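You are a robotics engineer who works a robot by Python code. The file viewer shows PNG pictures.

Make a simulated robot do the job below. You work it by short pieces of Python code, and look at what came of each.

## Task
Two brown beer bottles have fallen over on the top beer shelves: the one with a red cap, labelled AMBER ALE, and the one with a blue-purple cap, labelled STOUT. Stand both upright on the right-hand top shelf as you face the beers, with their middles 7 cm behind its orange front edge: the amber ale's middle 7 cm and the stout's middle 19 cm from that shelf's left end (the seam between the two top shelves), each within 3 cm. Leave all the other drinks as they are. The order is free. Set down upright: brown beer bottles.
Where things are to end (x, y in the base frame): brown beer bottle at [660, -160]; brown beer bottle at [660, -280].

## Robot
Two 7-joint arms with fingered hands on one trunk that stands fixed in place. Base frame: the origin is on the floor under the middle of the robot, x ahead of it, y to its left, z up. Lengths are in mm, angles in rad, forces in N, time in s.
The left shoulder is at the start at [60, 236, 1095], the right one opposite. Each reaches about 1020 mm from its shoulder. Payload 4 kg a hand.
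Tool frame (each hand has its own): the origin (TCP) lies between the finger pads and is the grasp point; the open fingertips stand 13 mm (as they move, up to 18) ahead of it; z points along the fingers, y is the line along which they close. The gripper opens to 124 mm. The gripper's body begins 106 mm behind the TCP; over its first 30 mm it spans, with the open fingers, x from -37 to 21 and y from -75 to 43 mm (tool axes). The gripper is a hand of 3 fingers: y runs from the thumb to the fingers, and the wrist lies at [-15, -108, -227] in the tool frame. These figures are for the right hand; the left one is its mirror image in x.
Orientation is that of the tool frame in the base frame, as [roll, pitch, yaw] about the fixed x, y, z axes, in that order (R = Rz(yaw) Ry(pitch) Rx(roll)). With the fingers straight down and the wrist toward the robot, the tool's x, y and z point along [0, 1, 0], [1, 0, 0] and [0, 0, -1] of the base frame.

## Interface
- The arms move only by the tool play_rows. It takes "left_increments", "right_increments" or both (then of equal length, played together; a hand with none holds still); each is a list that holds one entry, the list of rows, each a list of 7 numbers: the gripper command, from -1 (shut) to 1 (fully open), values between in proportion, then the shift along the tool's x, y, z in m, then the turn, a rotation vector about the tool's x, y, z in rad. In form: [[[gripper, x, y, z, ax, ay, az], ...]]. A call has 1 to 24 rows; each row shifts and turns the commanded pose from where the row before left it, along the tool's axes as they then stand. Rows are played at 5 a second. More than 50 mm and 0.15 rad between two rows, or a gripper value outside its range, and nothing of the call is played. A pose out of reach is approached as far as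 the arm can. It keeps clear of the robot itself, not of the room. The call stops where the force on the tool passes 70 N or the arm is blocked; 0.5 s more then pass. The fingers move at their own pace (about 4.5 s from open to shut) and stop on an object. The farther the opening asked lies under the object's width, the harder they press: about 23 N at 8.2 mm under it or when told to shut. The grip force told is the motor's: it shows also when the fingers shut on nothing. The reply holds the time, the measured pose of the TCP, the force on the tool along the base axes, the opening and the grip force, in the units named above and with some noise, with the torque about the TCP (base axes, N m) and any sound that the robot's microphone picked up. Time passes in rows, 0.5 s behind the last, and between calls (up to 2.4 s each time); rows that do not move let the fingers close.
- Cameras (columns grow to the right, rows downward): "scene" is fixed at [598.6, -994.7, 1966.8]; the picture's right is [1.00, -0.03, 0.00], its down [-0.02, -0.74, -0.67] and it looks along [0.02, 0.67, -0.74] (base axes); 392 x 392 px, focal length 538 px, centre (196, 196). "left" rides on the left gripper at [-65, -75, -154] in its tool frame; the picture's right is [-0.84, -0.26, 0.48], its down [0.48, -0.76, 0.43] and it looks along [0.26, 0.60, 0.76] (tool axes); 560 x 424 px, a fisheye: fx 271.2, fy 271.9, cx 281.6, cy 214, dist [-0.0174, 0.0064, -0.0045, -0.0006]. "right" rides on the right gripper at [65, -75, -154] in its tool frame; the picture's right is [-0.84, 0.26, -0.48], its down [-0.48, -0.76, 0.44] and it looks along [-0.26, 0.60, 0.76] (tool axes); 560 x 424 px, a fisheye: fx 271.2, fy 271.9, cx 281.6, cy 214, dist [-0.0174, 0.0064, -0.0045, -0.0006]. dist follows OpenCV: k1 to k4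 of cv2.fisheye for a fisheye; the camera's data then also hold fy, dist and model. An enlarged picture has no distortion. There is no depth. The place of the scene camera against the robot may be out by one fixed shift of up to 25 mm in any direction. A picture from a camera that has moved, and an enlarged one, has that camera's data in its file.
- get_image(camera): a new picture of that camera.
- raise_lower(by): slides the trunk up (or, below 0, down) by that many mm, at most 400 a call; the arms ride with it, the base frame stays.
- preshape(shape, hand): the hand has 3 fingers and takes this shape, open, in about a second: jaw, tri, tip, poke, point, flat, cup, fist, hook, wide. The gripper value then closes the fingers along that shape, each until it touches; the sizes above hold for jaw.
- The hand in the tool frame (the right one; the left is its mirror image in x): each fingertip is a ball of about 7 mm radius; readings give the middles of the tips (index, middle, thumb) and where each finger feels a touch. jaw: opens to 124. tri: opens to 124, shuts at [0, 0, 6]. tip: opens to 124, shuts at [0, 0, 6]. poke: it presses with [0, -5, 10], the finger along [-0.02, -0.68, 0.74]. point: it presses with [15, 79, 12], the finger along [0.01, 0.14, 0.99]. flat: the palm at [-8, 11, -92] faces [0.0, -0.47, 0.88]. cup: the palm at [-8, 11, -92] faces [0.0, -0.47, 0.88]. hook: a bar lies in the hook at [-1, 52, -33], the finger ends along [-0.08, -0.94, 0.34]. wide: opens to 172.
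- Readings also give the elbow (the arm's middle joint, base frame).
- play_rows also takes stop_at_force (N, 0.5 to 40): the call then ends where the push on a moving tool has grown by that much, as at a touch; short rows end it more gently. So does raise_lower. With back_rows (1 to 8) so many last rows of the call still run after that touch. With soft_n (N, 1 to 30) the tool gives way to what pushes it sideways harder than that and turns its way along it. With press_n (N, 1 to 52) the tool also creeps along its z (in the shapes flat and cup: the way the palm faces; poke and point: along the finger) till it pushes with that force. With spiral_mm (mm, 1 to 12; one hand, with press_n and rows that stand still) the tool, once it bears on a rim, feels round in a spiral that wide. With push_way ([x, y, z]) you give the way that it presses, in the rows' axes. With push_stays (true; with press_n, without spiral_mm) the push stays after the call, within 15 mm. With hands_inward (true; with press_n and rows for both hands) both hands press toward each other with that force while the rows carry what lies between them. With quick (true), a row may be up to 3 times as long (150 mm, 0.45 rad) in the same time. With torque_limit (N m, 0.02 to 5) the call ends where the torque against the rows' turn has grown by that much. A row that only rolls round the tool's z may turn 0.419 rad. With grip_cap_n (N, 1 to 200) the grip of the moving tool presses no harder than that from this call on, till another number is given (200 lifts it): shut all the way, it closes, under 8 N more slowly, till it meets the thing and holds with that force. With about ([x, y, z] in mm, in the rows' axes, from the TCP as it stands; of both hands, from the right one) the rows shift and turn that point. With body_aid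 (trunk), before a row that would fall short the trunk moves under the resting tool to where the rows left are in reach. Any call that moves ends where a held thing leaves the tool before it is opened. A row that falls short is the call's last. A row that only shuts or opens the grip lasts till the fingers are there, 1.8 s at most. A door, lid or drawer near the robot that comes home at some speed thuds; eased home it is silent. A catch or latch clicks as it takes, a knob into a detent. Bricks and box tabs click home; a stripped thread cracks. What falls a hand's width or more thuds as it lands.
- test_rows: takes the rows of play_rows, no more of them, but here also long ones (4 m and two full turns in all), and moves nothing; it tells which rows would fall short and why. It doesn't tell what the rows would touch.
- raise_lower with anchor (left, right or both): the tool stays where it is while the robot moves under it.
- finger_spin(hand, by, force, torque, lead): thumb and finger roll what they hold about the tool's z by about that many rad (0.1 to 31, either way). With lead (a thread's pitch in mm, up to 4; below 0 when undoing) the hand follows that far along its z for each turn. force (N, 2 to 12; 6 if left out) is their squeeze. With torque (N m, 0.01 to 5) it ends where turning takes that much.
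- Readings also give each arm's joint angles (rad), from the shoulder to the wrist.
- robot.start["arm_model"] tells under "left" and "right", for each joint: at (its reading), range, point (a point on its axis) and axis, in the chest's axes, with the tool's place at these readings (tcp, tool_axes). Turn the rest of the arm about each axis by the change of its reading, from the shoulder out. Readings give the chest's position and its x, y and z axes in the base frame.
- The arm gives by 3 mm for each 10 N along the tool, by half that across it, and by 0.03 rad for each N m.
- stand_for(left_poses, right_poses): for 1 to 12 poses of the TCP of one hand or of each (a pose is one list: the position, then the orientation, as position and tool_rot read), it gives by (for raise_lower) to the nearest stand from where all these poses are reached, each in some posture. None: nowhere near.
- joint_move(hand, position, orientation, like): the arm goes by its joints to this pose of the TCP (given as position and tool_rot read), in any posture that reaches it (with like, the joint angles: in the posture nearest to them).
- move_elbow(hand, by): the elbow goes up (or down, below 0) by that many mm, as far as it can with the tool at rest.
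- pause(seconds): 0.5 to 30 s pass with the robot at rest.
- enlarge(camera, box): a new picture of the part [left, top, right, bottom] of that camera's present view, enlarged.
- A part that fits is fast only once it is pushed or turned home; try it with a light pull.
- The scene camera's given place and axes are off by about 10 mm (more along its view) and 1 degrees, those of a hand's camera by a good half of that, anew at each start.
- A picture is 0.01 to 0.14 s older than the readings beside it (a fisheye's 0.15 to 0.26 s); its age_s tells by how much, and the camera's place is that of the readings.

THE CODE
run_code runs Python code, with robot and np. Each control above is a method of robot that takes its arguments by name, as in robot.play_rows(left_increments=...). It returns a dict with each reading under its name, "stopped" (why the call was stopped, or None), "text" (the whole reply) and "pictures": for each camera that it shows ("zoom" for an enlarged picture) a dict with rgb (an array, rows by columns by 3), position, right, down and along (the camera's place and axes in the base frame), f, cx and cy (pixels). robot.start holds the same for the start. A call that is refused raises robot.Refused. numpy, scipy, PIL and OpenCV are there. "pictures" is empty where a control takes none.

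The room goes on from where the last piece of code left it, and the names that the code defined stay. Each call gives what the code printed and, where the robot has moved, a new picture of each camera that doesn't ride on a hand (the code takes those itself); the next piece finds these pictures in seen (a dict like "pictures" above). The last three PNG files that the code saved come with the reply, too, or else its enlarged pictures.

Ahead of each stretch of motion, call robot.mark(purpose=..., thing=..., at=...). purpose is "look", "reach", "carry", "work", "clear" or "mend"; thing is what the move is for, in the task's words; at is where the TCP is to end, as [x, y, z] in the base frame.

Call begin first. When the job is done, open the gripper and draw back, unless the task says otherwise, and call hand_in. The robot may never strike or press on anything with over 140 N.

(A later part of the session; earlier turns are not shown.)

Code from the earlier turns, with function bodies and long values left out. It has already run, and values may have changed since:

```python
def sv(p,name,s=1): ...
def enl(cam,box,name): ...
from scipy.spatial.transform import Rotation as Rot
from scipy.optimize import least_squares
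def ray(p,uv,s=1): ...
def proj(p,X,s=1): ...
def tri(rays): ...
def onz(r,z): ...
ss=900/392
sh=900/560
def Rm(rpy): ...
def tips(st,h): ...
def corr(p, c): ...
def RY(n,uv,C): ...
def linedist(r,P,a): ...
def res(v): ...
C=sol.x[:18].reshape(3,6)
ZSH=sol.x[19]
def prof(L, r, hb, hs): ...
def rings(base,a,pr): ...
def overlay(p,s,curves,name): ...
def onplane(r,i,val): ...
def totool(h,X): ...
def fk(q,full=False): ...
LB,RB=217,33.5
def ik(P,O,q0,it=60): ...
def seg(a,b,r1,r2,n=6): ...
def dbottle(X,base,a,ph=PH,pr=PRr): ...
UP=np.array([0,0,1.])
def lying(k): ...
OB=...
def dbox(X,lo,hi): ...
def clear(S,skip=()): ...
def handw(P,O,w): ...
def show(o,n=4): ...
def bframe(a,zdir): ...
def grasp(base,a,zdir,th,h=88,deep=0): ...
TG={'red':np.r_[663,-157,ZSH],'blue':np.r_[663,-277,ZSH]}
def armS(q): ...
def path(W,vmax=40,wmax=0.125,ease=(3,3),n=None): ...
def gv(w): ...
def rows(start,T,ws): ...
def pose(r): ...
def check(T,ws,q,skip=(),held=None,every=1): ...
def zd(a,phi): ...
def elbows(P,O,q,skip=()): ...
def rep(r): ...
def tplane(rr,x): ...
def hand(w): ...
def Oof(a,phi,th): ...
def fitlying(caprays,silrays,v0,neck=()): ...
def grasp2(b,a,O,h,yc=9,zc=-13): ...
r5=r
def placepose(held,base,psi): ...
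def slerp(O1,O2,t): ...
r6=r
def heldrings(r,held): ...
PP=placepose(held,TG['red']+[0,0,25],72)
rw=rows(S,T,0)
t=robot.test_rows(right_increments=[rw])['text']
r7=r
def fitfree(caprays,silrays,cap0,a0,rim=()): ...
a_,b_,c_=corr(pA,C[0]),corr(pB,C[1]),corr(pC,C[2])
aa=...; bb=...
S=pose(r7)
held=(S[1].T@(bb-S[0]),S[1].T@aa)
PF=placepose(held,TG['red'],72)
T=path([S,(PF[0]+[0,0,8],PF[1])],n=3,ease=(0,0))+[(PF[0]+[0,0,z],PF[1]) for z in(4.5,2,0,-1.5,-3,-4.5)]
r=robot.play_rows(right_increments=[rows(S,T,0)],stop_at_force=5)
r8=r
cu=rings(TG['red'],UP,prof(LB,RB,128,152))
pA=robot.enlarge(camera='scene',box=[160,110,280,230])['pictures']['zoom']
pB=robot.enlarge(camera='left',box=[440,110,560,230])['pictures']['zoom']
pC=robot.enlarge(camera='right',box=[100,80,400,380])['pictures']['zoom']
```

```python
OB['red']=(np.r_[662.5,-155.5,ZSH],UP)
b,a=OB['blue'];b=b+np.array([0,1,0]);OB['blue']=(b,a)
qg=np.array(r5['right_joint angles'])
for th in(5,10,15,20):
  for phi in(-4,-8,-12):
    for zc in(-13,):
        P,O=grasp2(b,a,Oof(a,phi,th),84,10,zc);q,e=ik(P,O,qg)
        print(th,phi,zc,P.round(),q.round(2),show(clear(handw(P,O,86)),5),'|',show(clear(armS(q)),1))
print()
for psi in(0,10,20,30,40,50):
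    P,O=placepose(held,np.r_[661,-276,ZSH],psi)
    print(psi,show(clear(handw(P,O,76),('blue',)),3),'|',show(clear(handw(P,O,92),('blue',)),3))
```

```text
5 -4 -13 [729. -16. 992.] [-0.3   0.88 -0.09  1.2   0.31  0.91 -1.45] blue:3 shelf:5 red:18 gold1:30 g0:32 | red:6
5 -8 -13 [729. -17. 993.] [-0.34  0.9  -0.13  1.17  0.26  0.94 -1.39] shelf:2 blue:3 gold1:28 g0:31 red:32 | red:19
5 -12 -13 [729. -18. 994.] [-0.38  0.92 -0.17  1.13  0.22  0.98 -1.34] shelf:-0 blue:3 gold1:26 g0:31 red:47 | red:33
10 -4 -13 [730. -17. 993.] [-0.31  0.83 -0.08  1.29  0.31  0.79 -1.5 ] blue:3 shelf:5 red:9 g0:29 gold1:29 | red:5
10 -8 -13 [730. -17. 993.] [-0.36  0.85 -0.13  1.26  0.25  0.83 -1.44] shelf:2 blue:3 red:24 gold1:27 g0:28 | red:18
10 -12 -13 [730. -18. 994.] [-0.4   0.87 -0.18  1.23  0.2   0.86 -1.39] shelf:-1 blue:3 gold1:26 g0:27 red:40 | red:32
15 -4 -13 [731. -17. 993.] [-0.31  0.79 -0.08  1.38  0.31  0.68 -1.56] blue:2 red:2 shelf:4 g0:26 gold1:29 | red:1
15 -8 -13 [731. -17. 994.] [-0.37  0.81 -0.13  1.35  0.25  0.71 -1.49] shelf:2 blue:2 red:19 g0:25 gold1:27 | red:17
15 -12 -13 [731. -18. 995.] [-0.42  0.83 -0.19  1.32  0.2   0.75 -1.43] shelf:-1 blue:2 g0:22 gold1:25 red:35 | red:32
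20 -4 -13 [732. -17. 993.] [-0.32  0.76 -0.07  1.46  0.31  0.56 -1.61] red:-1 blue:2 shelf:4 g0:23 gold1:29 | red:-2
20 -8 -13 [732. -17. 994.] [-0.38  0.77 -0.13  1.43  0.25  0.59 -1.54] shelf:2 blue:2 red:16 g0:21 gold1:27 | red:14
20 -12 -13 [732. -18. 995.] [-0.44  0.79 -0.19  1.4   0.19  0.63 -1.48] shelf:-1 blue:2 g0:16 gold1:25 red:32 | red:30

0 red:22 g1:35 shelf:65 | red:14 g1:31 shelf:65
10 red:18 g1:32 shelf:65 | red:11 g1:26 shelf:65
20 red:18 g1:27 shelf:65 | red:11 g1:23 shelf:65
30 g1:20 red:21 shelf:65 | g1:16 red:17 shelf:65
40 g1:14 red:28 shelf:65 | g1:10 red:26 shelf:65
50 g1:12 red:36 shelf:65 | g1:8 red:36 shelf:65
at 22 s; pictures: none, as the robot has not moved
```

```python
S=pose(r8)
OG=Oof(a,-8,15);PG,_=grasp2(b,a,OG,83,10,-12)
PRE=PG+np.array([0,3,68.])
W=[S,(S[0]+[-2,-12,75],slerp(S[1],OG,0.03)),(np.array([675,-130,1225.]),slerp(S[1],OG,0.3)),(np.array([718,-50,1175.]),slerp(S[1],OG,0.78)),(PRE,OG)]
T2=path(W,vmax=42,wmax=0.135,ease=(2,2));print(len(T2))
w2=np.where(np.arange(len(T2))<8,102,88)
qpre=check(T2+[(PG,OG)],np.r_[w2,88],r8['right_joint angles'])
```

```text
21
0 [ 653. -141. 1068.] q[ 0.34  0.43  0.21  2.16  2.21  0.69 -1.68] e0.00 H[red:6 shelf:81 g1:97] A[shelf:134]
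1 [ 652. -146. 1095.] q[ 0.35  0.37  0.23  2.15  2.14  0.65 -1.59] e0.00 H[red:5 g1:97 shelf:108] A[g2:134]
2 [ 651. -150. 1135.] q[ 0.36  0.3   0.26  2.1   1.98  0.58 -1.43] e0.00 H[red:19 g1:108 g2:138] A[g2:137]
3 [ 655. -148. 1169.] q[ 0.36  0.26  0.29  2.02  1.74  0.54 -1.26] e0.00 H[red:28 g1:112 g2:131] A[g2:129]
4 [ 660. -144. 1193.] q[ 0.34  0.25  0.3   1.93  1.5   0.54 -1.1 ] e0.00 H[red:28 g1:111 g2:131] A[g2:128]
5 [ 666. -139. 1211.] q[ 0.31  0.26  0.29  1.83  1.27  0.56 -0.97] e0.00 H[red:30 g1:115 post:126] A[g2:134]
6 [ 671. -134. 1222.] q[ 0.26  0.29  0.28  1.74  1.09  0.6  -0.89] e0.00 H[red:30 post:115 g1:122] A[g1:137]
7 [ 677. -128. 1225.] q[ 0.22  0.32  0.26  1.66  0.95  0.65 -0.85] e0.00 H[red:26 post:107 rail:125] A[g1:140]
8 [ 682. -121. 1224.] q[ 0.18  0.35  0.25  1.59  0.83  0.7  -0.84] e0.00 H[red:18 post:103 rail:122] A[g1:143]
9 [ 687. -112. 1221.] q[ 0.13  0.39  0.24  1.52  0.72  0.74 -0.85] e0.00 H[red:13 post:94 rail:118] A[g1:150]
10 [ 693. -102. 1216.] q[ 0.08  0.43  0.22  1.45  0.62  0.78 -0.86] e0.00 H[red:10 post:89 rail:116] A[g1:159]
11 [ 699.  -92. 1210.] q[ 0.04  0.47  0.21  1.38  0.53  0.82 -0.88] e0.00 H[red:12 post:87 rail:116] A[red:162]
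12 [ 704.  -81. 1203.] q[-0.01  0.51  0.2   1.32  0.44  0.86 -0.91] e0.00 H[red:19 post:87 rail:118] A[red:157]
13 [ 709.  -70. 1194.] q[-0.06  0.55  0.19  1.27  0.36  0.9  -0.94] e0.00 H[red:28 post:93 g0:115] A[red:152]
14 [ 714.  -59. 1185.] q[-0.1   0.59  0.18  1.22  0.28  0.93 -0.98] e0.00 H[red:38 post:102 g0:103] A[red:149]
15 [ 718.  -49. 1174.] q[-0.14  0.62  0.17  1.19  0.2   0.95 -1.03] e0.00 H[red:48 g0:89 gold1:101] A[red:145]
16 [ 722.  -40. 1155.] q[-0.18  0.66  0.16  1.18  0.14  0.95 -1.09] e0.00 H[red:57 g0:75 gold1:82] A[red:135]
17 [ 726.  -31. 1127.] q[-0.21  0.69  0.16  1.19  0.07  0.93 -1.15] e0.00 H[red:55 gold1:60 g0:63] A[red:114]
18 [ 729.  -23. 1095.] q[-0.23  0.73  0.14  1.22  0.01  0.88 -1.21] e0.00 H[gold1:39 g0:44 blue:47] A[red:92]
19 [ 731.  -17. 1074.] q[-0.25  0.75  0.13  1.24 -0.03  0.85 -1.24] e0.00 H[gold1:27 blue:28 g0:30] A[red:78]
20 [ 732.  -14. 1063.] q[-0.25  0.76  0.13  1.25 -0.05  0.84 -1.26] e0.00 H[blue:20 gold1:24 g0:25] A[red:73]
21 [732. -17. 995.] q[-0.21  0.81  0.13  1.34 -0.04  0.7  -1.3 ] e0.00 H[shelf:2 blue:3 red:19] A[red:15]
at 22 s; pictures: none, as the robot has not moved
```

```python
robot.mark(purpose='clear',thing='brown beer bottle (AMBER ALE, red cap)',at=S[0].round().tolist())
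r=robot.play_rows(right_increments=[[[gv(102),0,0,0,0,0,0]]]);rep(r)
assert r.get('right_touch') is None and r['right_finger_gap']>96
S=pose(r)
W=[S,(S[0]+[-2,-7,75],slerp(S[1],OG,0.03)),(np.array([678,-128,1238.]),slerp(S[1],OG,0.3)),(np.array([718,-50,1180.]),slerp(S[1],OG,0.78)),(PRE,OG)]
T2=path(W,vmax=42,wmax=0.135,ease=(2,2));w2=np.where(np.arange(len(T2))<8,102,88)
print(len(T2),min(min(clear(handw(p,o,w)).values()) for (p,o),w in list(zip(T2,w2))[2:]))
rw=rows(S,T2,w2);t=robot.test_rows(right_increments=[rw])['text'];assert t.startswith('every row'),t
robot.mark(purpose='reach',thing='brown beer bottle (STOUT, blue-purple cap)',at=PG.round().tolist())
r=robot.play_rows(right_increments=[rw]);rep(r);r9=r;print(PRE,Rot.from_matrix(OG).as_euler('xyz'))
cu=rings(*OB['red'],prof(LB,RB,128,152))+rings(*OB['blue'],prof(LB,RB,128,152))
pB=robot.get_image(camera='left')['pictures']['left'];overlay(corr(pB,C[1]),2,cu,'b.png')
pC=robot.get_image(camera='right')['pictures']['right'];overlay(corr(pC,C[2]),2,cu,'c.png')
pA=robot.enlarge(camera='scene',box=[140,50,320,230])['pictures']['zoom'];overlay(corr(pA,C[0]),ss,cu,'a.png')
```

```text
stopped None t 24.0
  position [653.2, -137.1, 1053.1]
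  tool_rot [3.083, -1.257, 1.318]
  contact_force [-0.4, 0.2, -0.5]
  moment [-0.04, 0.01, 0.02]
  finger_gap 101.9
  gripper_force 0.0
  fingertips [[8.2, 57.4, 4.1], [-9.2, 57.8, 5.6], [0.0, -59.1, 4.3]]
  joint angles [0.332, 0.454, 0.195, 2.171, 2.251, 0.714, -1.726]
  elbow [260.4, -408.7, 1393.9]
{'left_position': [580.1, 125.6, 1237.9], 'left_mean force': [-0.07, 0.14, -0.01], 'right_mean force': [-0.17, -0.26, -0.78], 'chest position': [1.7, -0.2, 1095.5]}
21 15.832009788393805
stopped None t 29.2
  position [731.7, -15.1, 1063.0]
  tool_rot [-3.001, 0.259, 3.071]
  contact_force [0.1, -0.3, -0.6]
  moment [0.0, -0.01, 0.02]
  finger_gap 89.2
  gripper_force 0.1
  fingertips [[6.9, 51.9, 4.4], [-8.8, 50.7, 4.8], [-0.2, -52.1, 3.8]]
  joint angles [-0.258, 0.752, 0.12, 1.262, -0.037, 0.833, -1.262]
  elbow [347.2, -250.5, 1369.3]
{'left_position': [580.1, 126.5, 1237.9], 'chest position': [3.2, -0.5, 1095.2]}
[ 731.678  -14.346 1062.661] [-2.997  0.259  3.074]
at 29 s; pictures: scene, b.png, c.png, a.png
```

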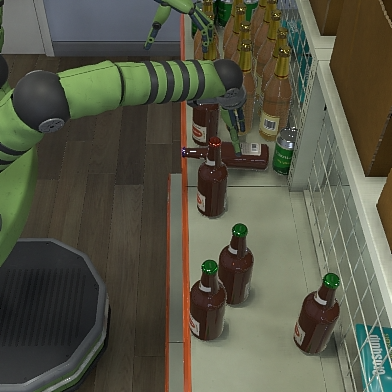

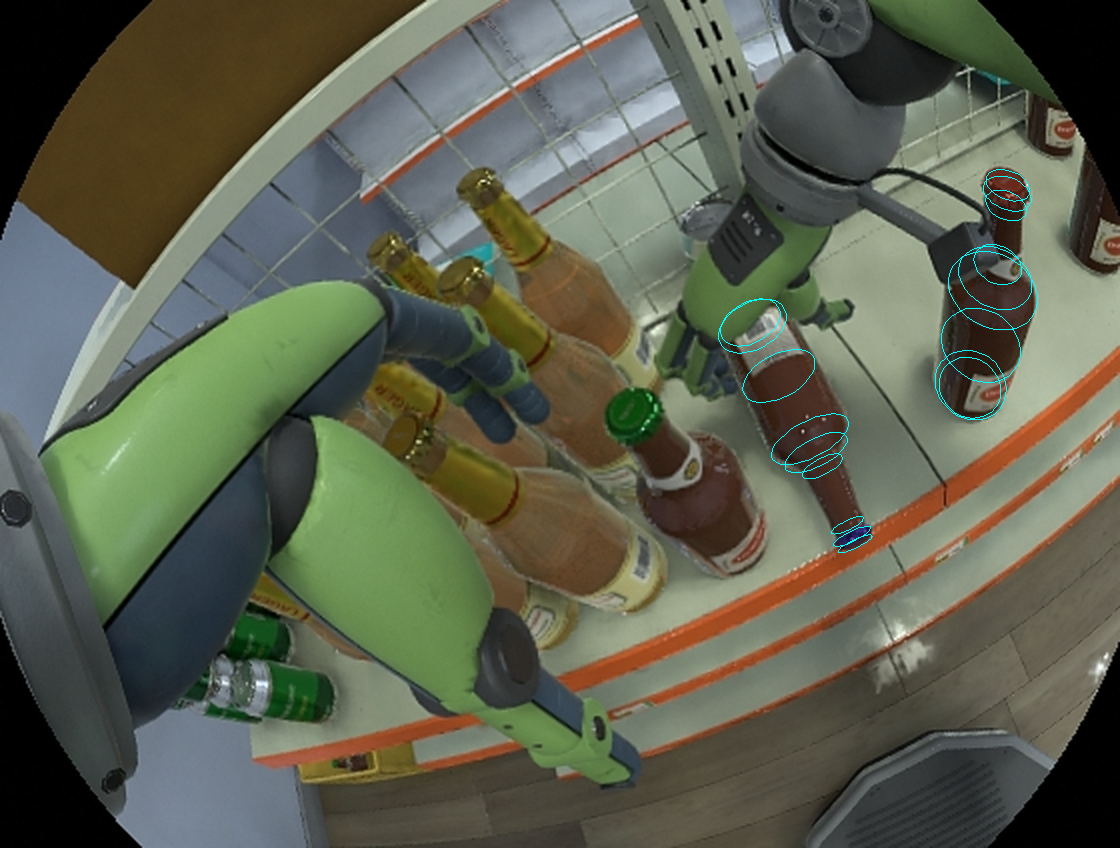

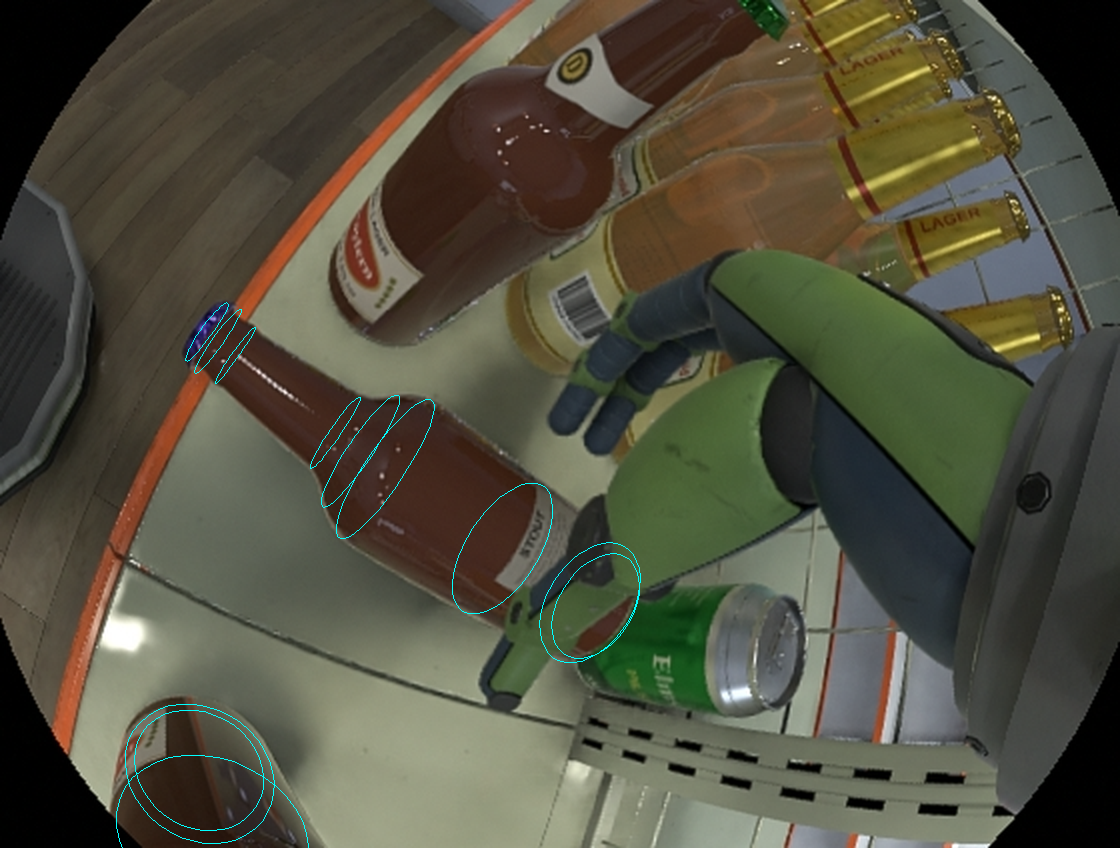

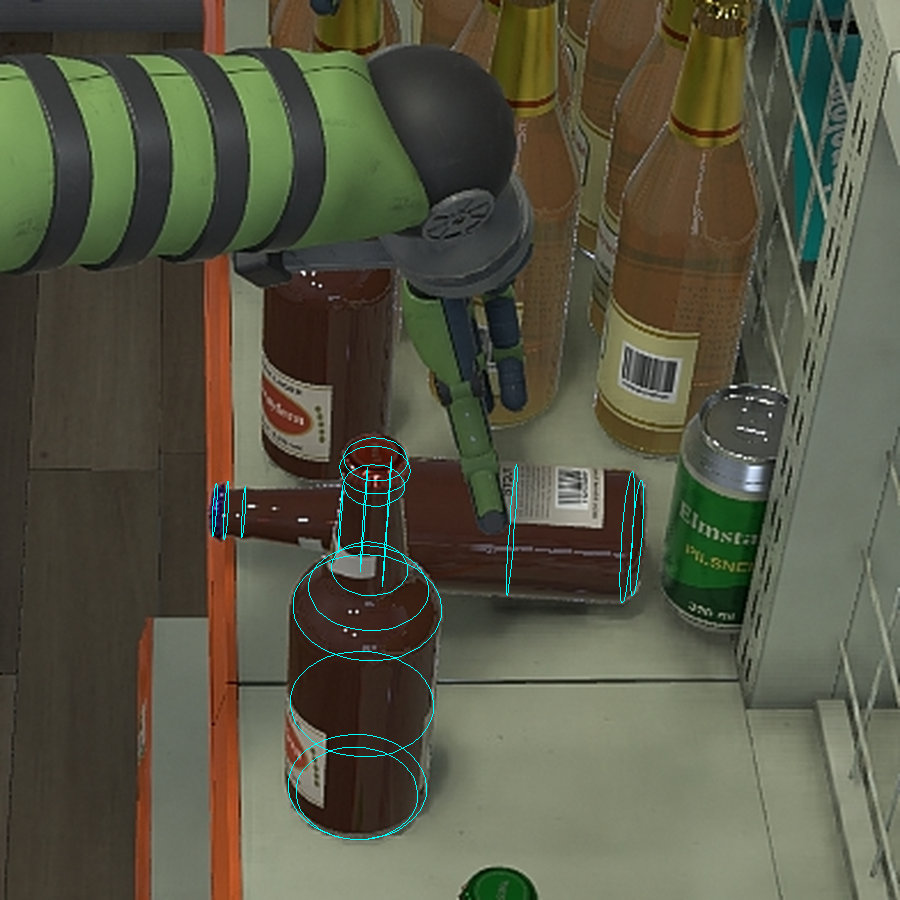

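```python
S=(PRE,OG)
PG=PG+np.array([0,1,0.5])
T=path([S,(PG+[0,3.5,22],OG),(PG,OG)],n=7,ease=(0,2))
check(T,89,r9['right_joint angles'])
r=robot.play_rows(right_increments=[rows(S,T,88)],stop_at_force=5);rep(r);print(PG)
B0=bframe(a,-UP);print((tips(r,'right')-b)@B0)
if r['stopped'] is None:
    r=robot.play_rows(right_increments=[[[-1,0,0,0,0,0,0]]]);rep(r);print((tips(r,'right')-b)@B0)
r10=r
pB=robot.enlarge(camera='left',box=[300,40,560,300])['pictures']['zoom'];overlay(corr(pB,C[1]),sh,cu,'b.png')
pC=robot.get_image(camera='right')['pictures']['right'];overlay(corr(pC,C[2]),2,cu,'c.png')
```

```text
0 [ 732.  -13. 1051.] q[-0.25  0.77  0.12  1.27 -0.04  0.81 -1.27] e0.00 H[blue:13 gold1:22 g0:24] A[red:63]
1 [ 732.  -13. 1040.] q[-0.25  0.78  0.12  1.29 -0.04  0.79 -1.27] e0.00 H[blue:8 gold1:22 g0:23] A[red:54]
2 [ 732.  -13. 1029.] q[-0.24  0.79  0.12  1.3  -0.04  0.77 -1.28] e0.00 H[blue:4 gold1:22 g0:22] A[red:45]
3 [ 732.  -13. 1017.] q[-0.24  0.79  0.12  1.31 -0.04  0.74 -1.28] e0.00 H[blue:3 gold1:22 g0:22] A[red:36]
4 [ 732.  -14. 1006.] q[-0.23  0.8   0.12  1.33 -0.04  0.72 -1.29] e0.00 H[blue:3 shelf:14 g0:23] A[red:26]
5 [732. -16. 999.] q[-0.22  0.81  0.12  1.34 -0.04  0.71 -1.3 ] e0.00 H[blue:3 shelf:7 red:23] A[red:20]
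6 [732. -16. 995.] q[-0.22  0.81  0.12  1.34 -0.04  0.7  -1.3 ] e0.00 H[shelf:3 blue:4 red:20] A[red:16]
stopped None t 32.4
  position [730.6, -17.5, 996.5]
  tool_rot [-2.999, 0.26, 3.07]
  contact_force [0.4, 0.1, -0.2]
  moment [-0.03, -0.02, 0.01]
  finger_gap 89.2
  gripper_force 0.0
  fingertips [[6.9, 51.9, 4.4], [-8.8, 50.7, 4.8], [-0.2, -52.1, 3.8]]
  joint angles [-0.213, 0.801, 0.131, 1.353, -0.04, 0.696, -1.299]
  elbow [362.2, -254.1, 1352.5]
{'left_position': [580.2, 126.4, 1237.8], 'chest position': [3.3, -0.5, 1095.2]}
[731.678 -16.346 995.161]
[[ 84.846  38.869  20.974]
 [ 69.583  38.134  17.156]
 [ 78.503 -63.835   4.292]]
stopped None t 33.9
  position [730.6, -17.8, 996.9]
  tool_rot [-3.002, 0.259, 3.07]
  contact_force [-0.6, -0.9, 2.9]
  moment [0.01, -0.01, 0.01]
  finger_gap 82.9
  gripper_force 23.1
  fingertips [[8.0, 44.1, 5.0], [-9.0, 44.8, 4.6], [-1.3, -40.6, 8.0]]
  joint angles [-0.211, 0.801, 0.133, 1.351, -0.038, 0.696, -1.3]
  elbow [364.6, -254.8, 1354.5]
{'left_position': [580.0, 126.4, 1237.9], 'left_mean force': [-0.19, 0.01, -0.01], 'right_mean force': [-0.14, -0.42, 0.54], 'right_touch': [[7.9, 40.4, 3.9], [-9.6, 40.9, 4.1], [3.2, -20.2, -19.8]], 'chest position': [3.1, -0.6, 1095.3]}
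[[ 85.796  30.761  20.23 ]
 [ 69.473  32.056  15.587]
 [ 76.251 -53.26    9.328]]
at 34 s; pictures: scene, b.png, c.png
```

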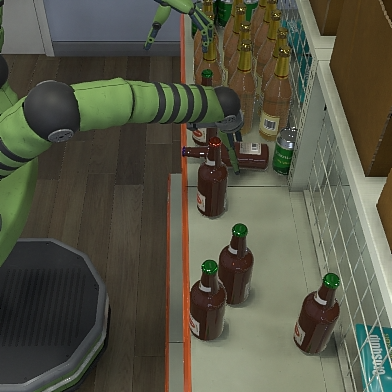

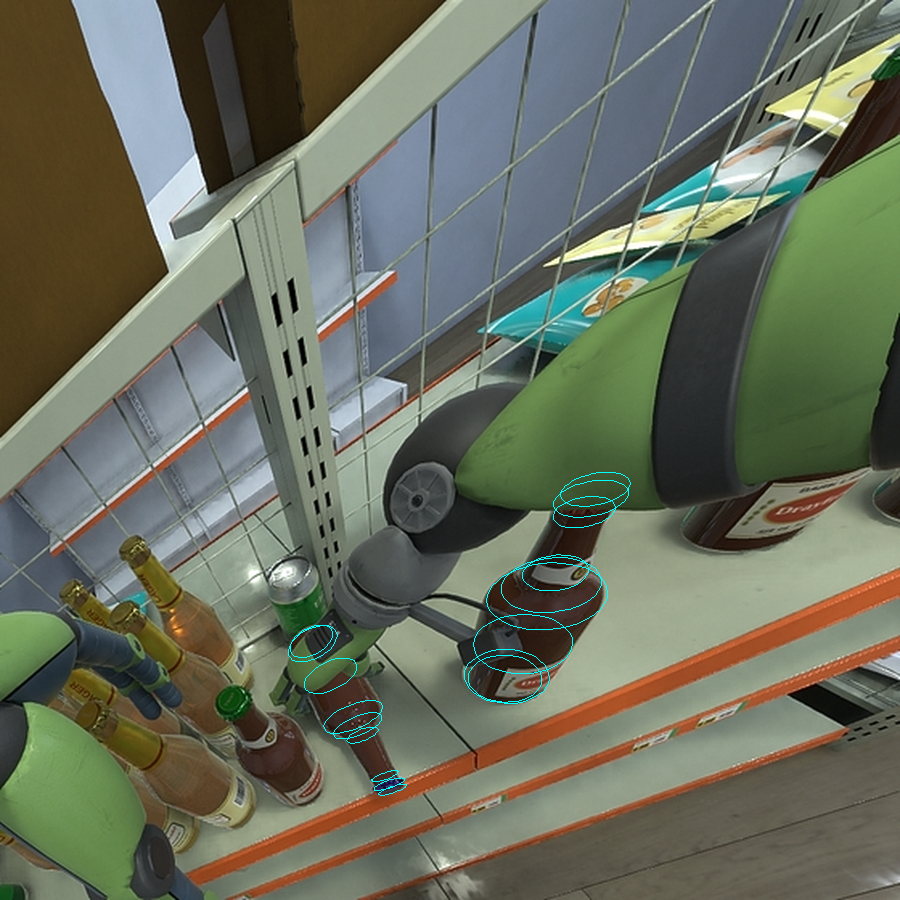

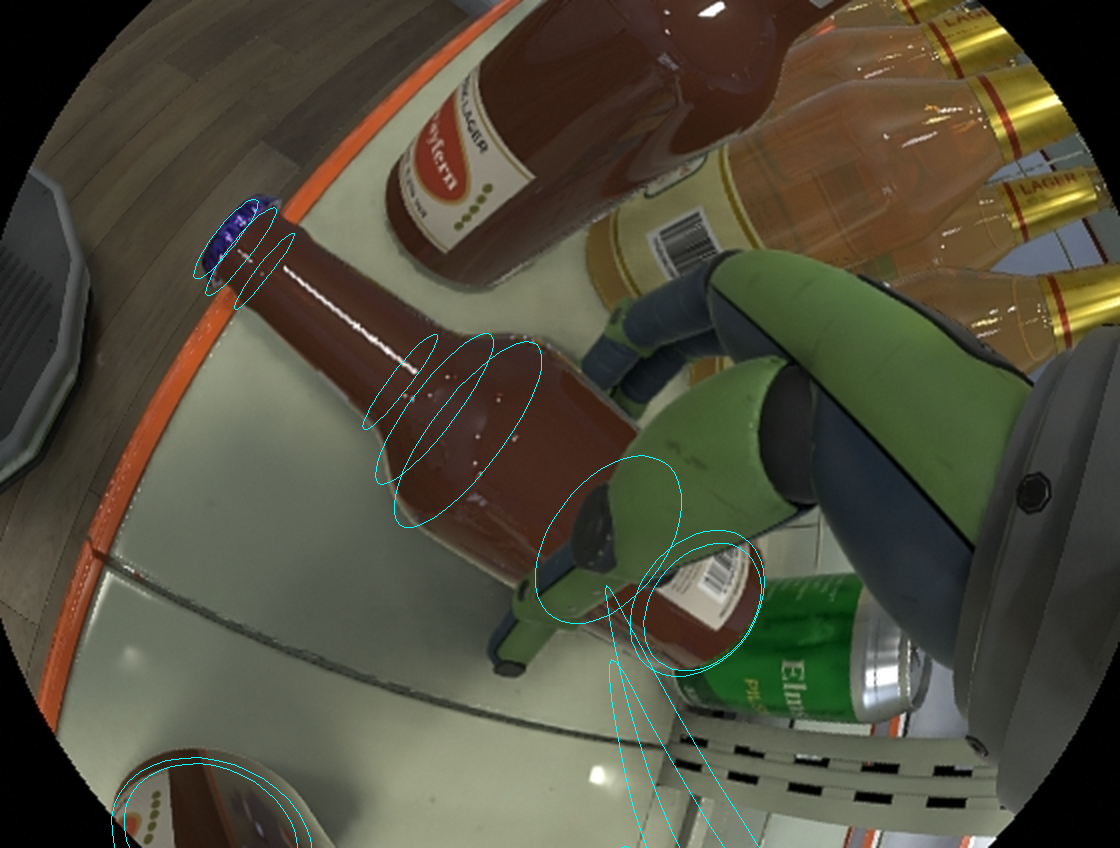

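```python
S=pose(r10);qs=np.array(r10['right_joint angles'])
held=(S[1].T@(b-S[0]),S[1].T@a);print(held)
TG['blue']=np.r_[661,-276,ZSH]
LIFT=(S[0]+np.array([-12,-2,55.]),S[1])
def track(T,q,start,sub=2):
    out=[];P0,O0=start
    for p,o in T:
        for j in range(1,sub+1):
            q,e=ik(P0+(p-P0)*j/sub,slerp(O0,o,j/sub),q,it=8)
        out.append((q,e));P0,O0=p,o
    return out
for psi in(20,30,40):
    PP=placepose(held,TG['blue']+[0,0,25],psi)
    W=[LIFT,(np.array([690,-35,1190.]),slerp(S[1],PP[1],0.15)),(np.array([610,-140,1280.]),slerp(S[1],PP[1],0.6)),(np.array([620,-260,1220.]),slerp(S[1],PP[1],0.95)),PP]
    T=[LIFT]+path(W);o=track(T,qs,S)
    print(psi,len(T))
    for i in list(range(0,len(T),3))+[len(T)-1]:print('  ',i,T[i][0].round(),o[i][0].round(2),round(o[i][1],3),fk(o[i][0],True)[2][3].round())
```

```text
(array([-79.076,  11.115,  11.798]), array([ 0.966, -0.003, -0.258]))
20 31
   0 [ 719.  -20. 1052.] [-0.24  0.73  0.13  1.34 -0.04  0.78 -1.26] 0.0 [ 344. -258. 1376.]
   3 [ 709.  -24. 1106.] [-0.23  0.64  0.15  1.36  0.03  0.79 -1.19] 0.0 [ 320. -274. 1397.]
   6 [ 688.  -36. 1193.] [-0.19  0.46  0.17  1.44  0.18  0.71 -1.04] 0.0 [ 267. -308. 1430.]
   9 [ 660.  -59. 1234.] [-0.09  0.27  0.22  1.66  0.42  0.49 -0.97] 0.0 [ 203. -343. 1453.]
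   12 [ 632.  -89. 1263.] [ 0.07  0.09  0.32  1.89  0.87  0.28 -1.11] 0.0 [ 135. -364. 1466.]
   15 [ 613. -123. 1278.] [ 0.17 -0.05  0.35  2.08  1.94  0.2  -1.86] 0.0 [  80. -363. 1474.]
   18 [ 610. -162. 1278.] [ 0.4  -0.13  0.52  2.22  2.83  0.32 -2.44] 0.019 [  53. -350. 1478.]
   21 [ 612. -210. 1264.] [ 1.23 -0.38  1.15  2.32  2.83  0.51 -1.91] 0.016 [  50. -236. 1495.]
   24 [ 618. -255. 1234.] [ 1.56 -0.73  1.28  2.38  2.83  0.61 -1.29] 0.015 [  96.  -99. 1469.]
   27 [ 647. -262. 1132.] [ 1.9  -1.29  1.45  2.41  2.83  0.81 -0.61] 0.046 [ 220.   51. 1323.]
   30 [ 666. -263. 1075.] [ 2.   -1.44  1.53  2.38  2.83  0.88 -0.44] 0.113 [ 259.   67. 1264.]
   30 [ 666. -263. 1075.] [ 2.   -1.44  1.53  2.38  2.83  0.88 -0.44] 0.113 [ 259.   67. 1264.]
30 31
   0 [ 719.  -20. 1052.] [-0.24  0.73  0.13  1.34 -0.04  0.78 -1.26] 0.0 [ 344. -258. 1376.]
   3 [ 710.  -23. 1105.] [-0.23  0.65  0.15  1.34  0.03  0.8  -1.19] 0.0 [ 322. -273. 1395.]
   6 [ 689.  -36. 1192.] [-0.2   0.48  0.17  1.4   0.17  0.77 -1.04] 0.0 [ 274. -304. 1426.]
   9 [ 660.  -59. 1234.] [-0.1   0.3   0.2   1.6   0.4   0.58 -0.95] 0.0 [ 214. -340. 1449.]
   12 [ 632.  -89. 1263.] [ 0.03  0.12  0.26  1.82  0.74  0.41 -1.  ] 0.0 [ 148. -362. 1464.]
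   15 [ 612. -124. 1278.] [ 0.12 -0.02  0.27  2.    1.35  0.29 -1.31] 0.0 [  92. -366. 1472.]
   18 [ 610. -163. 1278.] [ 0.18 -0.09  0.26  2.15  2.22  0.27 -1.87] 0.0 [  63. -363. 1474.]
   21 [ 613. -211. 1264.] [ 0.33 -0.13  0.34  2.26  2.82  0.38 -2.17] 0.0 [  51. -357. 1476.]
   24 [ 618. -256. 1232.] [ 1.37 -0.31  1.2   2.35  2.83  0.56 -1.73] 0.06 [  74. -261. 1494.]
   27 [ 646. -262. 1131.] [ 1.98 -0.81  1.62  2.4   2.83  0.91 -1.12] 0.055 [ 212.  -93. 1436.]
   30 [ 663. -262. 1075.] [ 2.1  -1.24  1.61  2.38  2.83  1.09 -0.73] 0.096 [ 285.    7. 1319.]
   30 [ 663. -262. 1075.] [ 2.1  -1.24  1.61  2.38  2.83  1.09 -0.73] 0.096 [ 285.    7. 1319.]
40 30
   0 [ 719.  -20. 1052.] [-0.24  0.73  0.13  1.34 -0.04  0.78 -1.26] 0.0 [ 344. -258. 1376.]
   3 [ 710.  -23. 1106.] [-0.23  0.65  0.14  1.33  0.02  0.82 -1.19] 0.0 [ 324. -272. 1394.]
   6 [ 688.  -37. 1194.] [-0.2   0.5   0.17  1.37  0.17  0.81 -1.04] 0.0 [ 278. -303. 1424.]
   9 [ 658.  -61. 1237.] [-0.1   0.32  0.2   1.56  0.4   0.66 -0.94] 0.0 [ 219. -339. 1447.]
   12 [ 628.  -93. 1266.] [ 0.02  0.14  0.23  1.77  0.71  0.51 -0.95] 0.0 [ 154. -363. 1463.]
   15 [ 611. -130. 1279.] [ 0.12  0.    0.22  1.95  1.17  0.4  -1.1 ] 0.0 [ 100. -368. 1470.]
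   18 [ 611. -174. 1275.] [ 0.16 -0.07  0.17  2.1   1.76  0.35 -1.4 ] 0.0 [  72. -368. 1472.]
   21 [ 614. -225. 1257.] [ 0.23 -0.1   0.15  2.22  2.34  0.38 -1.7 ] 0.0 [  61. -367. 1473.]
   24 [ 623. -261. 1206.] [ 0.32 -0.03  0.2   2.33  2.83  0.53 -1.95] 0.042 [  87. -373. 1470.]
   27 [ 653. -262. 1103.] [ 0.12  0.24 -0.06  2.36  2.83  0.83 -1.97] 0.125 [ 192. -383. 1443.]
   29 [ 661. -262. 1075.] [-0.02  0.33 -0.25  2.35  2.83  0.91 -1.9 ] 0.09 [ 226. -366. 1435.]
at 34 s; pictures: none, as the robot has not moved
```

```python
PP=placepose(held,TG['blue']+[0,0,25],30)
qf,e=ik(*PP,[0.9,0.7,1.1,2.35,0.45,-1.0,0.05]);print(qf,e)
PH2=(PP[0]+[-25,0,150],PP[1]);qb,e=ik(*PH2,qf);print(qb,e)
qa,e=ik(np.array([700,-30,1170.]),S[1],qs);print(qa)
for t in np.linspace(0,1,9):
    q=qa+(qb-qa)*t;P,O=fk(q);print(round(t,2),q.round(2),P.round(),'axis',(O@held[1]).round(2),'dev',Rot.from_matrix(slerp(S[1],PP[1],t).T@O).as_rotvec().round(2))
```

```text
[ 1.096  0.724  1.194  2.38   0.268 -1.136  0.299] 8.378251748873555e-07
[ 1.521  0.296  1.731  2.329  0.646 -0.792  0.323] 8.186198958949351e-06
[-0.303  0.622  0.125  1.208 -0.039  1.016 -1.204]
0.0 [-0.3   0.62  0.12  1.21 -0.04  1.02 -1.2 ] [ 700.  -30. 1170.] axis [-0.99  0.1  -0.  ] dev [-0. -0.  0.]
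0.12 [-0.08  0.58  0.33  1.35  0.05  0.79 -1.01] [ 705.  -34. 1156.] axis [-0.93  0.34  0.14] dev [-0.02  0.05  0.02]
0.25 [ 0.15  0.54  0.53  1.49  0.13  0.56 -0.82] [ 708.  -44. 1163.] axis [-0.79  0.51  0.33] dev [-0.01  0.09  0.06]
0.38 [ 0.38  0.5   0.73  1.63  0.22  0.34 -0.63] [ 710.  -63. 1182.] axis [-0.61  0.59  0.53] dev [0.   0.13 0.1 ]
0.5 [ 0.61  0.46  0.93  1.77  0.3   0.11 -0.44] [ 710.  -91. 1205.] axis [-0.41  0.56  0.72] dev [0.03 0.13 0.14]
0.62 [ 0.84  0.42  1.13  1.91  0.39 -0.11 -0.25] [ 704. -127. 1225.] axis [-0.23  0.46  0.86] dev [0.05 0.11 0.16]
0.75 [ 1.07  0.38  1.33  2.05  0.47 -0.34 -0.06] [ 691. -169. 1236.] axis [-0.09  0.31  0.95] dev [0.05 0.08 0.15]
0.88 [ 1.29  0.34  1.53  2.19  0.56 -0.57  0.13] [ 670. -215. 1236.] axis [-0.02  0.14  0.99] dev [0.03 0.03 0.1 ]
1.0 [ 1.52  0.3   1.73  2.33  0.65 -0.79  0.32] [ 638. -262. 1225.] axis [-0.  0.  1.] dev [-0.  0. -0.]
at 34 s; pictures: none, as the robot has not moved
```

```python
import itertools
def mk(t1,t2,dv,x2,y2=-75,z2=1275):
    D=lambda s:Rot.from_rotvec(s*np.array([0.03,0.12,0.15])).as_matrix()
    W=[LIFT,(np.array([708,-28,1160.]),slerp(S[1],PP[1],t1)@D(dv*0.4)),(np.array([x2,y2,z2]),slerp(S[1],PP[1],t2)@D(dv)),
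       (np.array([(x2+663)/2,-150,1302.]),slerp(S[1],PP[1],t2+(1-t2)*0.6)@D(dv*0.6)),(np.array([663,-245,1255.]),slerp(S[1],PP[1],0.98)),(PP[0]+[0,0,95],PP[1]),PP]
    return path(W,vmax=40,wmax=0.125)
for t1,t2,dv,x2 in itertools.product((0.15,),(0.55,0.75),(-1,0,1,2),(700,)):
    T=[LIFT]+mk(t1,t2,dv,x2);o=track(T,qs,S);Q=np.array([x[0] for x in o])
    print(t1,t2,dv,x2,len(T),Q[-1].round(2),'emax',round(max(x[1] for x in o),3),'maxstep',np.abs(np.diff(Q,axis=0)).max().round(2),'q5',Q[:,4].min().round(2),Q[:,4].max().round(2),fk(Q[-1],True)[2][3].round())
```

```text
0.15 0.55 -1 700 32 [ 1.17  0.9   1.33  2.38  0.29 -1.19  0.1 ] emax 0.0 maxstep 0.32 q5 -0.04 0.98 [ 219. -578. 1227.]
0.15 0.55 0 700 32 [ 1.18  0.92  1.35  2.38  0.29 -1.19  0.08] emax 0.0 maxstep 0.42 q5 -0.04 1.12 [ 219. -581. 1220.]
0.15 0.55 1 700 32 [ 1.18  0.91  1.34  2.38  0.29 -1.19  0.08] emax 0.0 maxstep 0.59 q5 -0.04 1.22 [ 219. -580. 1222.]
0.15 0.55 2 700 33 [-1.04  1.26 -1.54  2.38  2.83  1.09 -0.71] emax 0.809 maxstep 0.74 q5 -0.04 2.83 [ 286.   11. 1314.]
0.15 0.75 -1 700 32 [ 1.13  0.8   1.26  2.38  0.28 -1.16  0.21] emax 0.0 maxstep 0.23 q5 -0.04 0.89 [ 218. -563. 1263.]
0.15 0.75 0 700 33 [ 1.16  0.86  1.31  2.38  0.28 -1.18  0.14] emax 0.0 maxstep 0.28 q5 -0.04 0.94 [ 218. -574. 1239.]
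0.15 0.75 1 700 33 [ 1.19  0.95  1.37  2.38  0.29 -1.2   0.04] emax 0.0 maxstep 0.4 q5 -0.04 1.1 [ 219. -585. 1208.]
0.15 0.75 2 700 34 [ 1.2   0.99  1.4   2.38  0.29 -1.22 -0.01] emax 0.0 maxstep 0.54 q5 -0.04 1.4 [ 220. -589. 1192.]
at 34 s; pictures: none, as the robot has not moved
```

```python
for t1,t2,dv,x2 in itertools.product((0.15,0.25),(0.7,),(-1,-2,-3),(690,)):
    T=[LIFT]+mk(t1,t2,dv,x2);o=track(T,qs,S);Q=np.array([x[0] for x in o])
    print(t1,t2,dv,x2,len(T),Q[-1].round(2),'emax',round(max(x[1] for x in o),3),'maxstep',np.abs(np.diff(Q,axis=0)).max().round(2),'q5',Q[:,4].min().round(2),Q[:,4].max().round(2))
T=[LIFT]+mk(0.15,0.7,-2,690)
check(T,76,qs,skip=('blue',),held=held)
print(robot.test_rows(right_increments=[rows(S,T[::2]+[T[-1],placepose(held,TG['blue'],30)],0)])['text'])
```

```text
0.15 0.7 -1 690 32 [ 1.15  0.83  1.29  2.38  0.28 -1.17  0.17] emax 0.0 maxstep 0.25 q5 -0.04 0.88
0.15 0.7 -2 690 33 [ 1.14  0.81  1.27  2.38  0.28 -1.16  0.19] emax 0.0 maxstep 0.21 q5 -0.04 0.88
0.15 0.7 -3 690 33 [ 1.15  0.84  1.29  2.38  0.28 -1.17  0.16] emax 0.0 maxstep 0.21 q5 -0.04 0.89
0.25 0.7 -1 690 32 [ 1.13  0.8   1.26  2.38  0.28 -1.16  0.21] emax 0.0 maxstep 0.21 q5 -0.04 0.86
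0.25 0.7 -2 690 32 [ 1.11  0.74  1.21  2.38  0.27 -1.14  0.28] emax 0.0 maxstep 0.19 q5 -0.04 0.86
0.25 0.7 -3 690 32 [ 1.05  0.66  1.13  2.38  0.26 -1.12  0.37] emax 0.0 maxstep 0.23 q5 -0.04 0.86
0 [ 719.  -20. 1052.] q[-0.24  0.73  0.13  1.34 -0.04  0.78 -1.27] e0.00 H[g0:18 gold1:34 red:45] A[red:59] B[can:23 g0:29 shelf:55]
1 [ 718.  -20. 1061.] q[-0.24  0.71  0.14  1.34 -0.02  0.78 -1.26] e0.00 H[g0:19 gold1:36 red:46] A[red:64] B[can:23 g0:29 shelf:64]
2 [ 716.  -21. 1078.] q[-0.22  0.68  0.15  1.35  0.    0.77 -1.26] e0.00 H[g0:24 gold1:39 red:49] A[red:74] B[can:25 g0:29 gold2:67]
3 [ 714.  -23. 1104.] q[-0.2   0.64  0.18  1.37  0.04  0.76 -1.25] e0.00 H[g0:37 gold1:50 red:56] A[red:91] B[can:26 g0:31 post:71]
4 [ 710.  -25. 1138.] q[-0.17  0.58  0.2   1.39  0.1   0.74 -1.24] e0.00 H[g0:44 red:61 gold1:66] A[red:114] B[can:39 g0:45 post:75]
5 [ 708.  -29. 1163.] q[-0.14  0.53  0.23  1.43  0.17  0.68 -1.22] e0.00 H[g0:55 red:68 gold1:82] A[red:128] B[g0:52 can:61 post:77]
6 [ 705.  -32. 1180.] q[-0.1   0.48  0.26  1.49  0.24  0.6  -1.21] e0.00 H[red:66 g0:67 left:87] A[red:135] B[g0:52 post:76 can:78]
7 [ 703.  -35. 1195.] q[-0.06  0.43  0.29  1.55  0.32  0.51 -1.2 ] e0.00 H[red:65 g0:80 left:94] A[red:141] B[g0:56 post:74 red:87]
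8 [ 702.  -38. 1208.] q[-0.02  0.39  0.33  1.6   0.4   0.41 -1.2 ] e0.00 H[red:63 g0:91 left:101] A[red:146] B[g0:61 post:73 left:79]
9 [ 700.  -41. 1219.] q[ 0.03  0.36  0.38  1.66  0.5   0.31 -1.21] e0.00 H[red:63 g0:102 left:110] A[red:151] B[g0:68 left:71 post:73]
10 [ 699.  -45. 1229.] q[ 0.1   0.33  0.46  1.72  0.6   0.21 -1.23] e0.00 H[red:65 g0:114 left:120] A[red:155] B[left:63 post:76 red:76]
11 [ 698.  -48. 1238.] q[ 0.21  0.32  0.59  1.78  0.72  0.09 -1.27] e0.00 H[red:67 post:117 left:121] A[red:159] B[left:55 red:72 post:79]
12 [ 697.  -52. 1246.] q[ 0.38  0.33  0.81  1.83  0.8  -0.04 -1.3 ] e0.00 H[red:70 post:114 left:115] A[red:164] B[left:49 red:66 post:84]
13 [ 695.  -56. 1253.] q[ 0.54  0.36  1.01  1.87  0.8  -0.18 -1.25] e0.00 H[red:73 left:109 post:112] A[red:168] B[left:49 red:60 post:88]
14 [ 694.  -61. 1260.] q[ 0.63  0.38  1.13  1.91  0.77 -0.31 -1.16] e0.00 H[red:77 left:104 post:113] A[left:172] B[left:53 red:54 post:94]
15 [ 692.  -67. 1266.] q[ 0.68  0.4   1.21  1.95  0.75 -0.42 -1.05] e0.00 H[red:80 left:99 post:114] A[left:169] B[red:49 left:61 post:100]
16 [ 691.  -73. 1273.] q[ 0.71  0.4   1.26  1.97  0.75 -0.52 -0.96] e0.00 H[red:83 left:96 post:117] A[left:167] B[red:45 left:73 post:108]
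17 [ 688.  -81. 1280.] q[ 0.74  0.4   1.31  2.    0.77 -0.6  -0.86] e0.00 H[red:86 left:96 post:121] A[left:166] B[red:42 left:89 post:117]
18 [ 686.  -93. 1287.] q[ 0.78  0.38  1.35  2.01  0.79 -0.66 -0.77] e0.00 H[red:88 left:100 post:127] A[left:168] B[red:39 left:112 post:127]
19 [ 684. -107. 1293.] q[ 0.84  0.37  1.39  2.03  0.82 -0.7  -0.68] e0.00 H[red:89 left:110 post:132] A[left:173] B[red:38 post:137 left:137]
20 [ 681. -123. 1299.] q[ 0.9   0.35  1.45  2.05  0.85 -0.73 -0.58] e0.00 H[red:90 left:123 post:139] A[left:181] B[red:38 post:146 rail:157]
21 [ 678. -140. 1302.] q[ 0.97  0.34  1.5   2.06  0.88 -0.76 -0.49] e0.00 H[red:91 left:140 post:149] A[left:190] B[red:38 post:154 rail:161]
22 [ 675. -159. 1301.] q[ 1.06  0.34  1.57  2.08  0.89 -0.78 -0.39] e0.00 H[red:90 rail:155 left:159] A[left:202] B[red:36 g1:158 post:160]
23 [ 672. -181. 1296.] q[ 1.15  0.36  1.64  2.12  0.88 -0.81 -0.29] e0.00 H[red:87 rail:160 g1:167] A[left:219] B[red:35 g1:140 rail:168]
24 [ 668. -203. 1287.] q[ 1.23  0.41  1.69  2.15  0.86 -0.84 -0.2 ] e0.00 H[red:83 g1:138 rail:166] A[red:228] B[red:37 g1:120 rail:172]
25 [ 665. -227. 1273.] q[ 1.29  0.47  1.73  2.19  0.83 -0.88 -0.12] e0.00 H[red:76 g1:107 g2:164] A[red:229] B[red:46 g1:100 rail:176]
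26 [ 663. -248. 1248.] q[ 1.31  0.53  1.71  2.23  0.77 -0.92 -0.03] e0.00 H[red:63 g1:72 g2:129] A[red:226] B[red:61 g1:84 g2:161]
27 [ 663. -258. 1210.] q[ 1.28  0.59  1.63  2.28  0.66 -0.98  0.04] e0.00 H[g1:43 red:46 g2:107] A[red:216] B[red:62 g1:68 g2:139]
28 [ 663. -262. 1172.] q[ 1.24  0.66  1.53  2.32  0.56 -1.04  0.09] e0.00 H[g1:37 red:45 g2:101] A[red:210] B[red:54 g1:55 shelf:122]
29 [ 663. -262. 1133.] q[ 1.2   0.73  1.44  2.35  0.45 -1.1   0.13] e0.00 H[g1:30 red:38 g2:89] A[red:203] B[red:54 g1:55 shelf:83]
30 [ 663. -262. 1104.] q[ 1.18  0.79  1.37  2.37  0.36 -1.14  0.14] e0.00 H[g1:18 red:27 g2:82] A[red:195] B[red:54 shelf:54 g1:55]
31 [ 663. -262. 1085.] q[ 1.16  0.83  1.32  2.38  0.31 -1.16  0.15] e0.00 H[g1:17 red:26 g2:82] A[shelf:184] B[shelf:35 red:54 g1:55]
32 [ 663. -262. 1075.] q[ 1.16  0.85  1.3   2.38  0.28 -1.17  0.15] e0.00 H[g1:17 red:26 g2:82] A[shelf:178] B[shelf:25 red:54 g1:55]
every row is in reach
right fingertips at the last pose, as now bent (base frame): [[694.0, -296.0, 1056.0], [691.0, -299.0, 1039.0], [652.0, -223.0, 1046.0]]
at 34 s; pictures: scene
```

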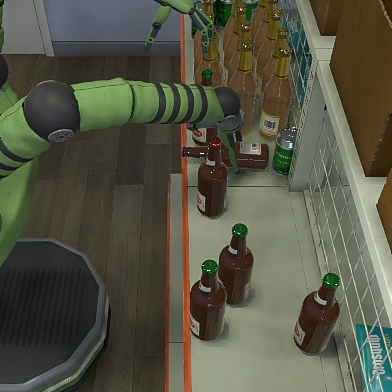

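```python
D=lambda s:Rot.from_rotvec(s*np.array([0.03,0.12,0.15])).as_matrix()
O0=S[1]
WA=(np.array([708,-30,1160.]),slerp(O0,PP[1],0.2)@D(-0.8))
TA=path([S,(LIFT[0]+[2,-2,0],O0),WA],vmax=32,wmax=0.12,ease=(3,1))
WB=[(np.array([690,-75,1275.]),slerp(O0,PP[1],0.7)@D(-2)),(np.array([676,-150,1300.]),slerp(O0,PP[1],0.88)@D(-1.2)),(np.array([663,-245,1255.]),slerp(O0,PP[1],0.98)),(PP[0]+[0,0,105],PP[1])]
TB=path([WA]+WB,vmax=42,wmax=0.135,ease=(1,2))
o=track(TA+TB,qs,S);Q=np.array([x[0] for x in o]);print(len(TA),len(TB),Q[-1].round(2),np.abs(np.diff(Q,axis=0)).max())
check(TA,76,qs,skip=('blue',),held=held,every=2)
robot.mark(purpose='carry',thing='brown beer bottle (STOUT, blue-purple cap)',at=placepose(held,TG['blue'],30)[0].round().tolist())
r=robot.play_rows(right_increments=[rows(S,TA,0)]);rep(r);r11=r
pB=robot.get_image(camera='left')['pictures']['left'];overlay(corr(pB,C[1]),2,heldrings(r,held),'b.png')
pC=robot.get_image(camera='right')['pictures']['right'];overlay(corr(pC,C[2]),2,heldrings(r,held),'c.png')
```

```text
9 22 [ 1.1   0.27  1.22  2.32  0.47 -0.83  0.51] 0.26364318950165283
0 [ 729.  -18. 1004.] q[-0.21  0.79  0.13  1.35 -0.04  0.71 -1.3 ] e0.00 H[shelf:13 red:22 g0:25] A[red:22] B[shelf:7 can:12 g0:32]
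2 [ 722.  -21. 1040.] q[-0.23  0.74  0.13  1.34 -0.04  0.77 -1.28] e0.00 H[g0:21 gold1:35 red:39] A[red:49] B[can:19 g0:31 shelf:44]
4 [ 714.  -25. 1097.] q[-0.23  0.66  0.15  1.34  0.01  0.8  -1.24] e0.00 H[g0:34 gold1:47 red:56] A[red:90] B[can:26 g0:32 post:70]
6 [ 710.  -28. 1137.] q[-0.16  0.57  0.2   1.42  0.13  0.7  -1.2 ] e0.00 H[g0:49 red:57 gold1:70] A[red:110] B[can:39 g0:47 post:74]
8 [ 708.  -30. 1160.] q[-0.1   0.51  0.25  1.49  0.24  0.59 -1.2 ] e0.00 H[g0:63 red:65 gold1:86] A[red:117] B[g0:51 can:58 post:73]
stopped None t 36.9
  position [709.1, -27.4, 1158.4]
  tool_rot [2.907, 0.21, 2.715]
  contact_force [0.8, -0.7, -7.7]
  moment [-0.06, 0.05, 0.05]
  finger_gap 81.3
  gripper_force 22.7
  fingertips [[7.9, 43.4, 4.1], [-9.4, 43.1, 6.1], [0.7, -42.4, 7.0]]
  joint angles [-0.091, 0.508, 0.269, 1.487, 0.227, 0.593, -1.196]
  elbow [284.7, -318.7, 1415.7]
{'left_position': [580.3, 126.1, 1237.8], 'right_touch': [[7.4, 38.4, 4.5], [-8.7, 39.8, 4.6], [3.5, -22.4, -18.4]], 'chest position': [3.5, -0.7, 1095.2]}
at 37 s; pictures: scene, b.png, c.png
```

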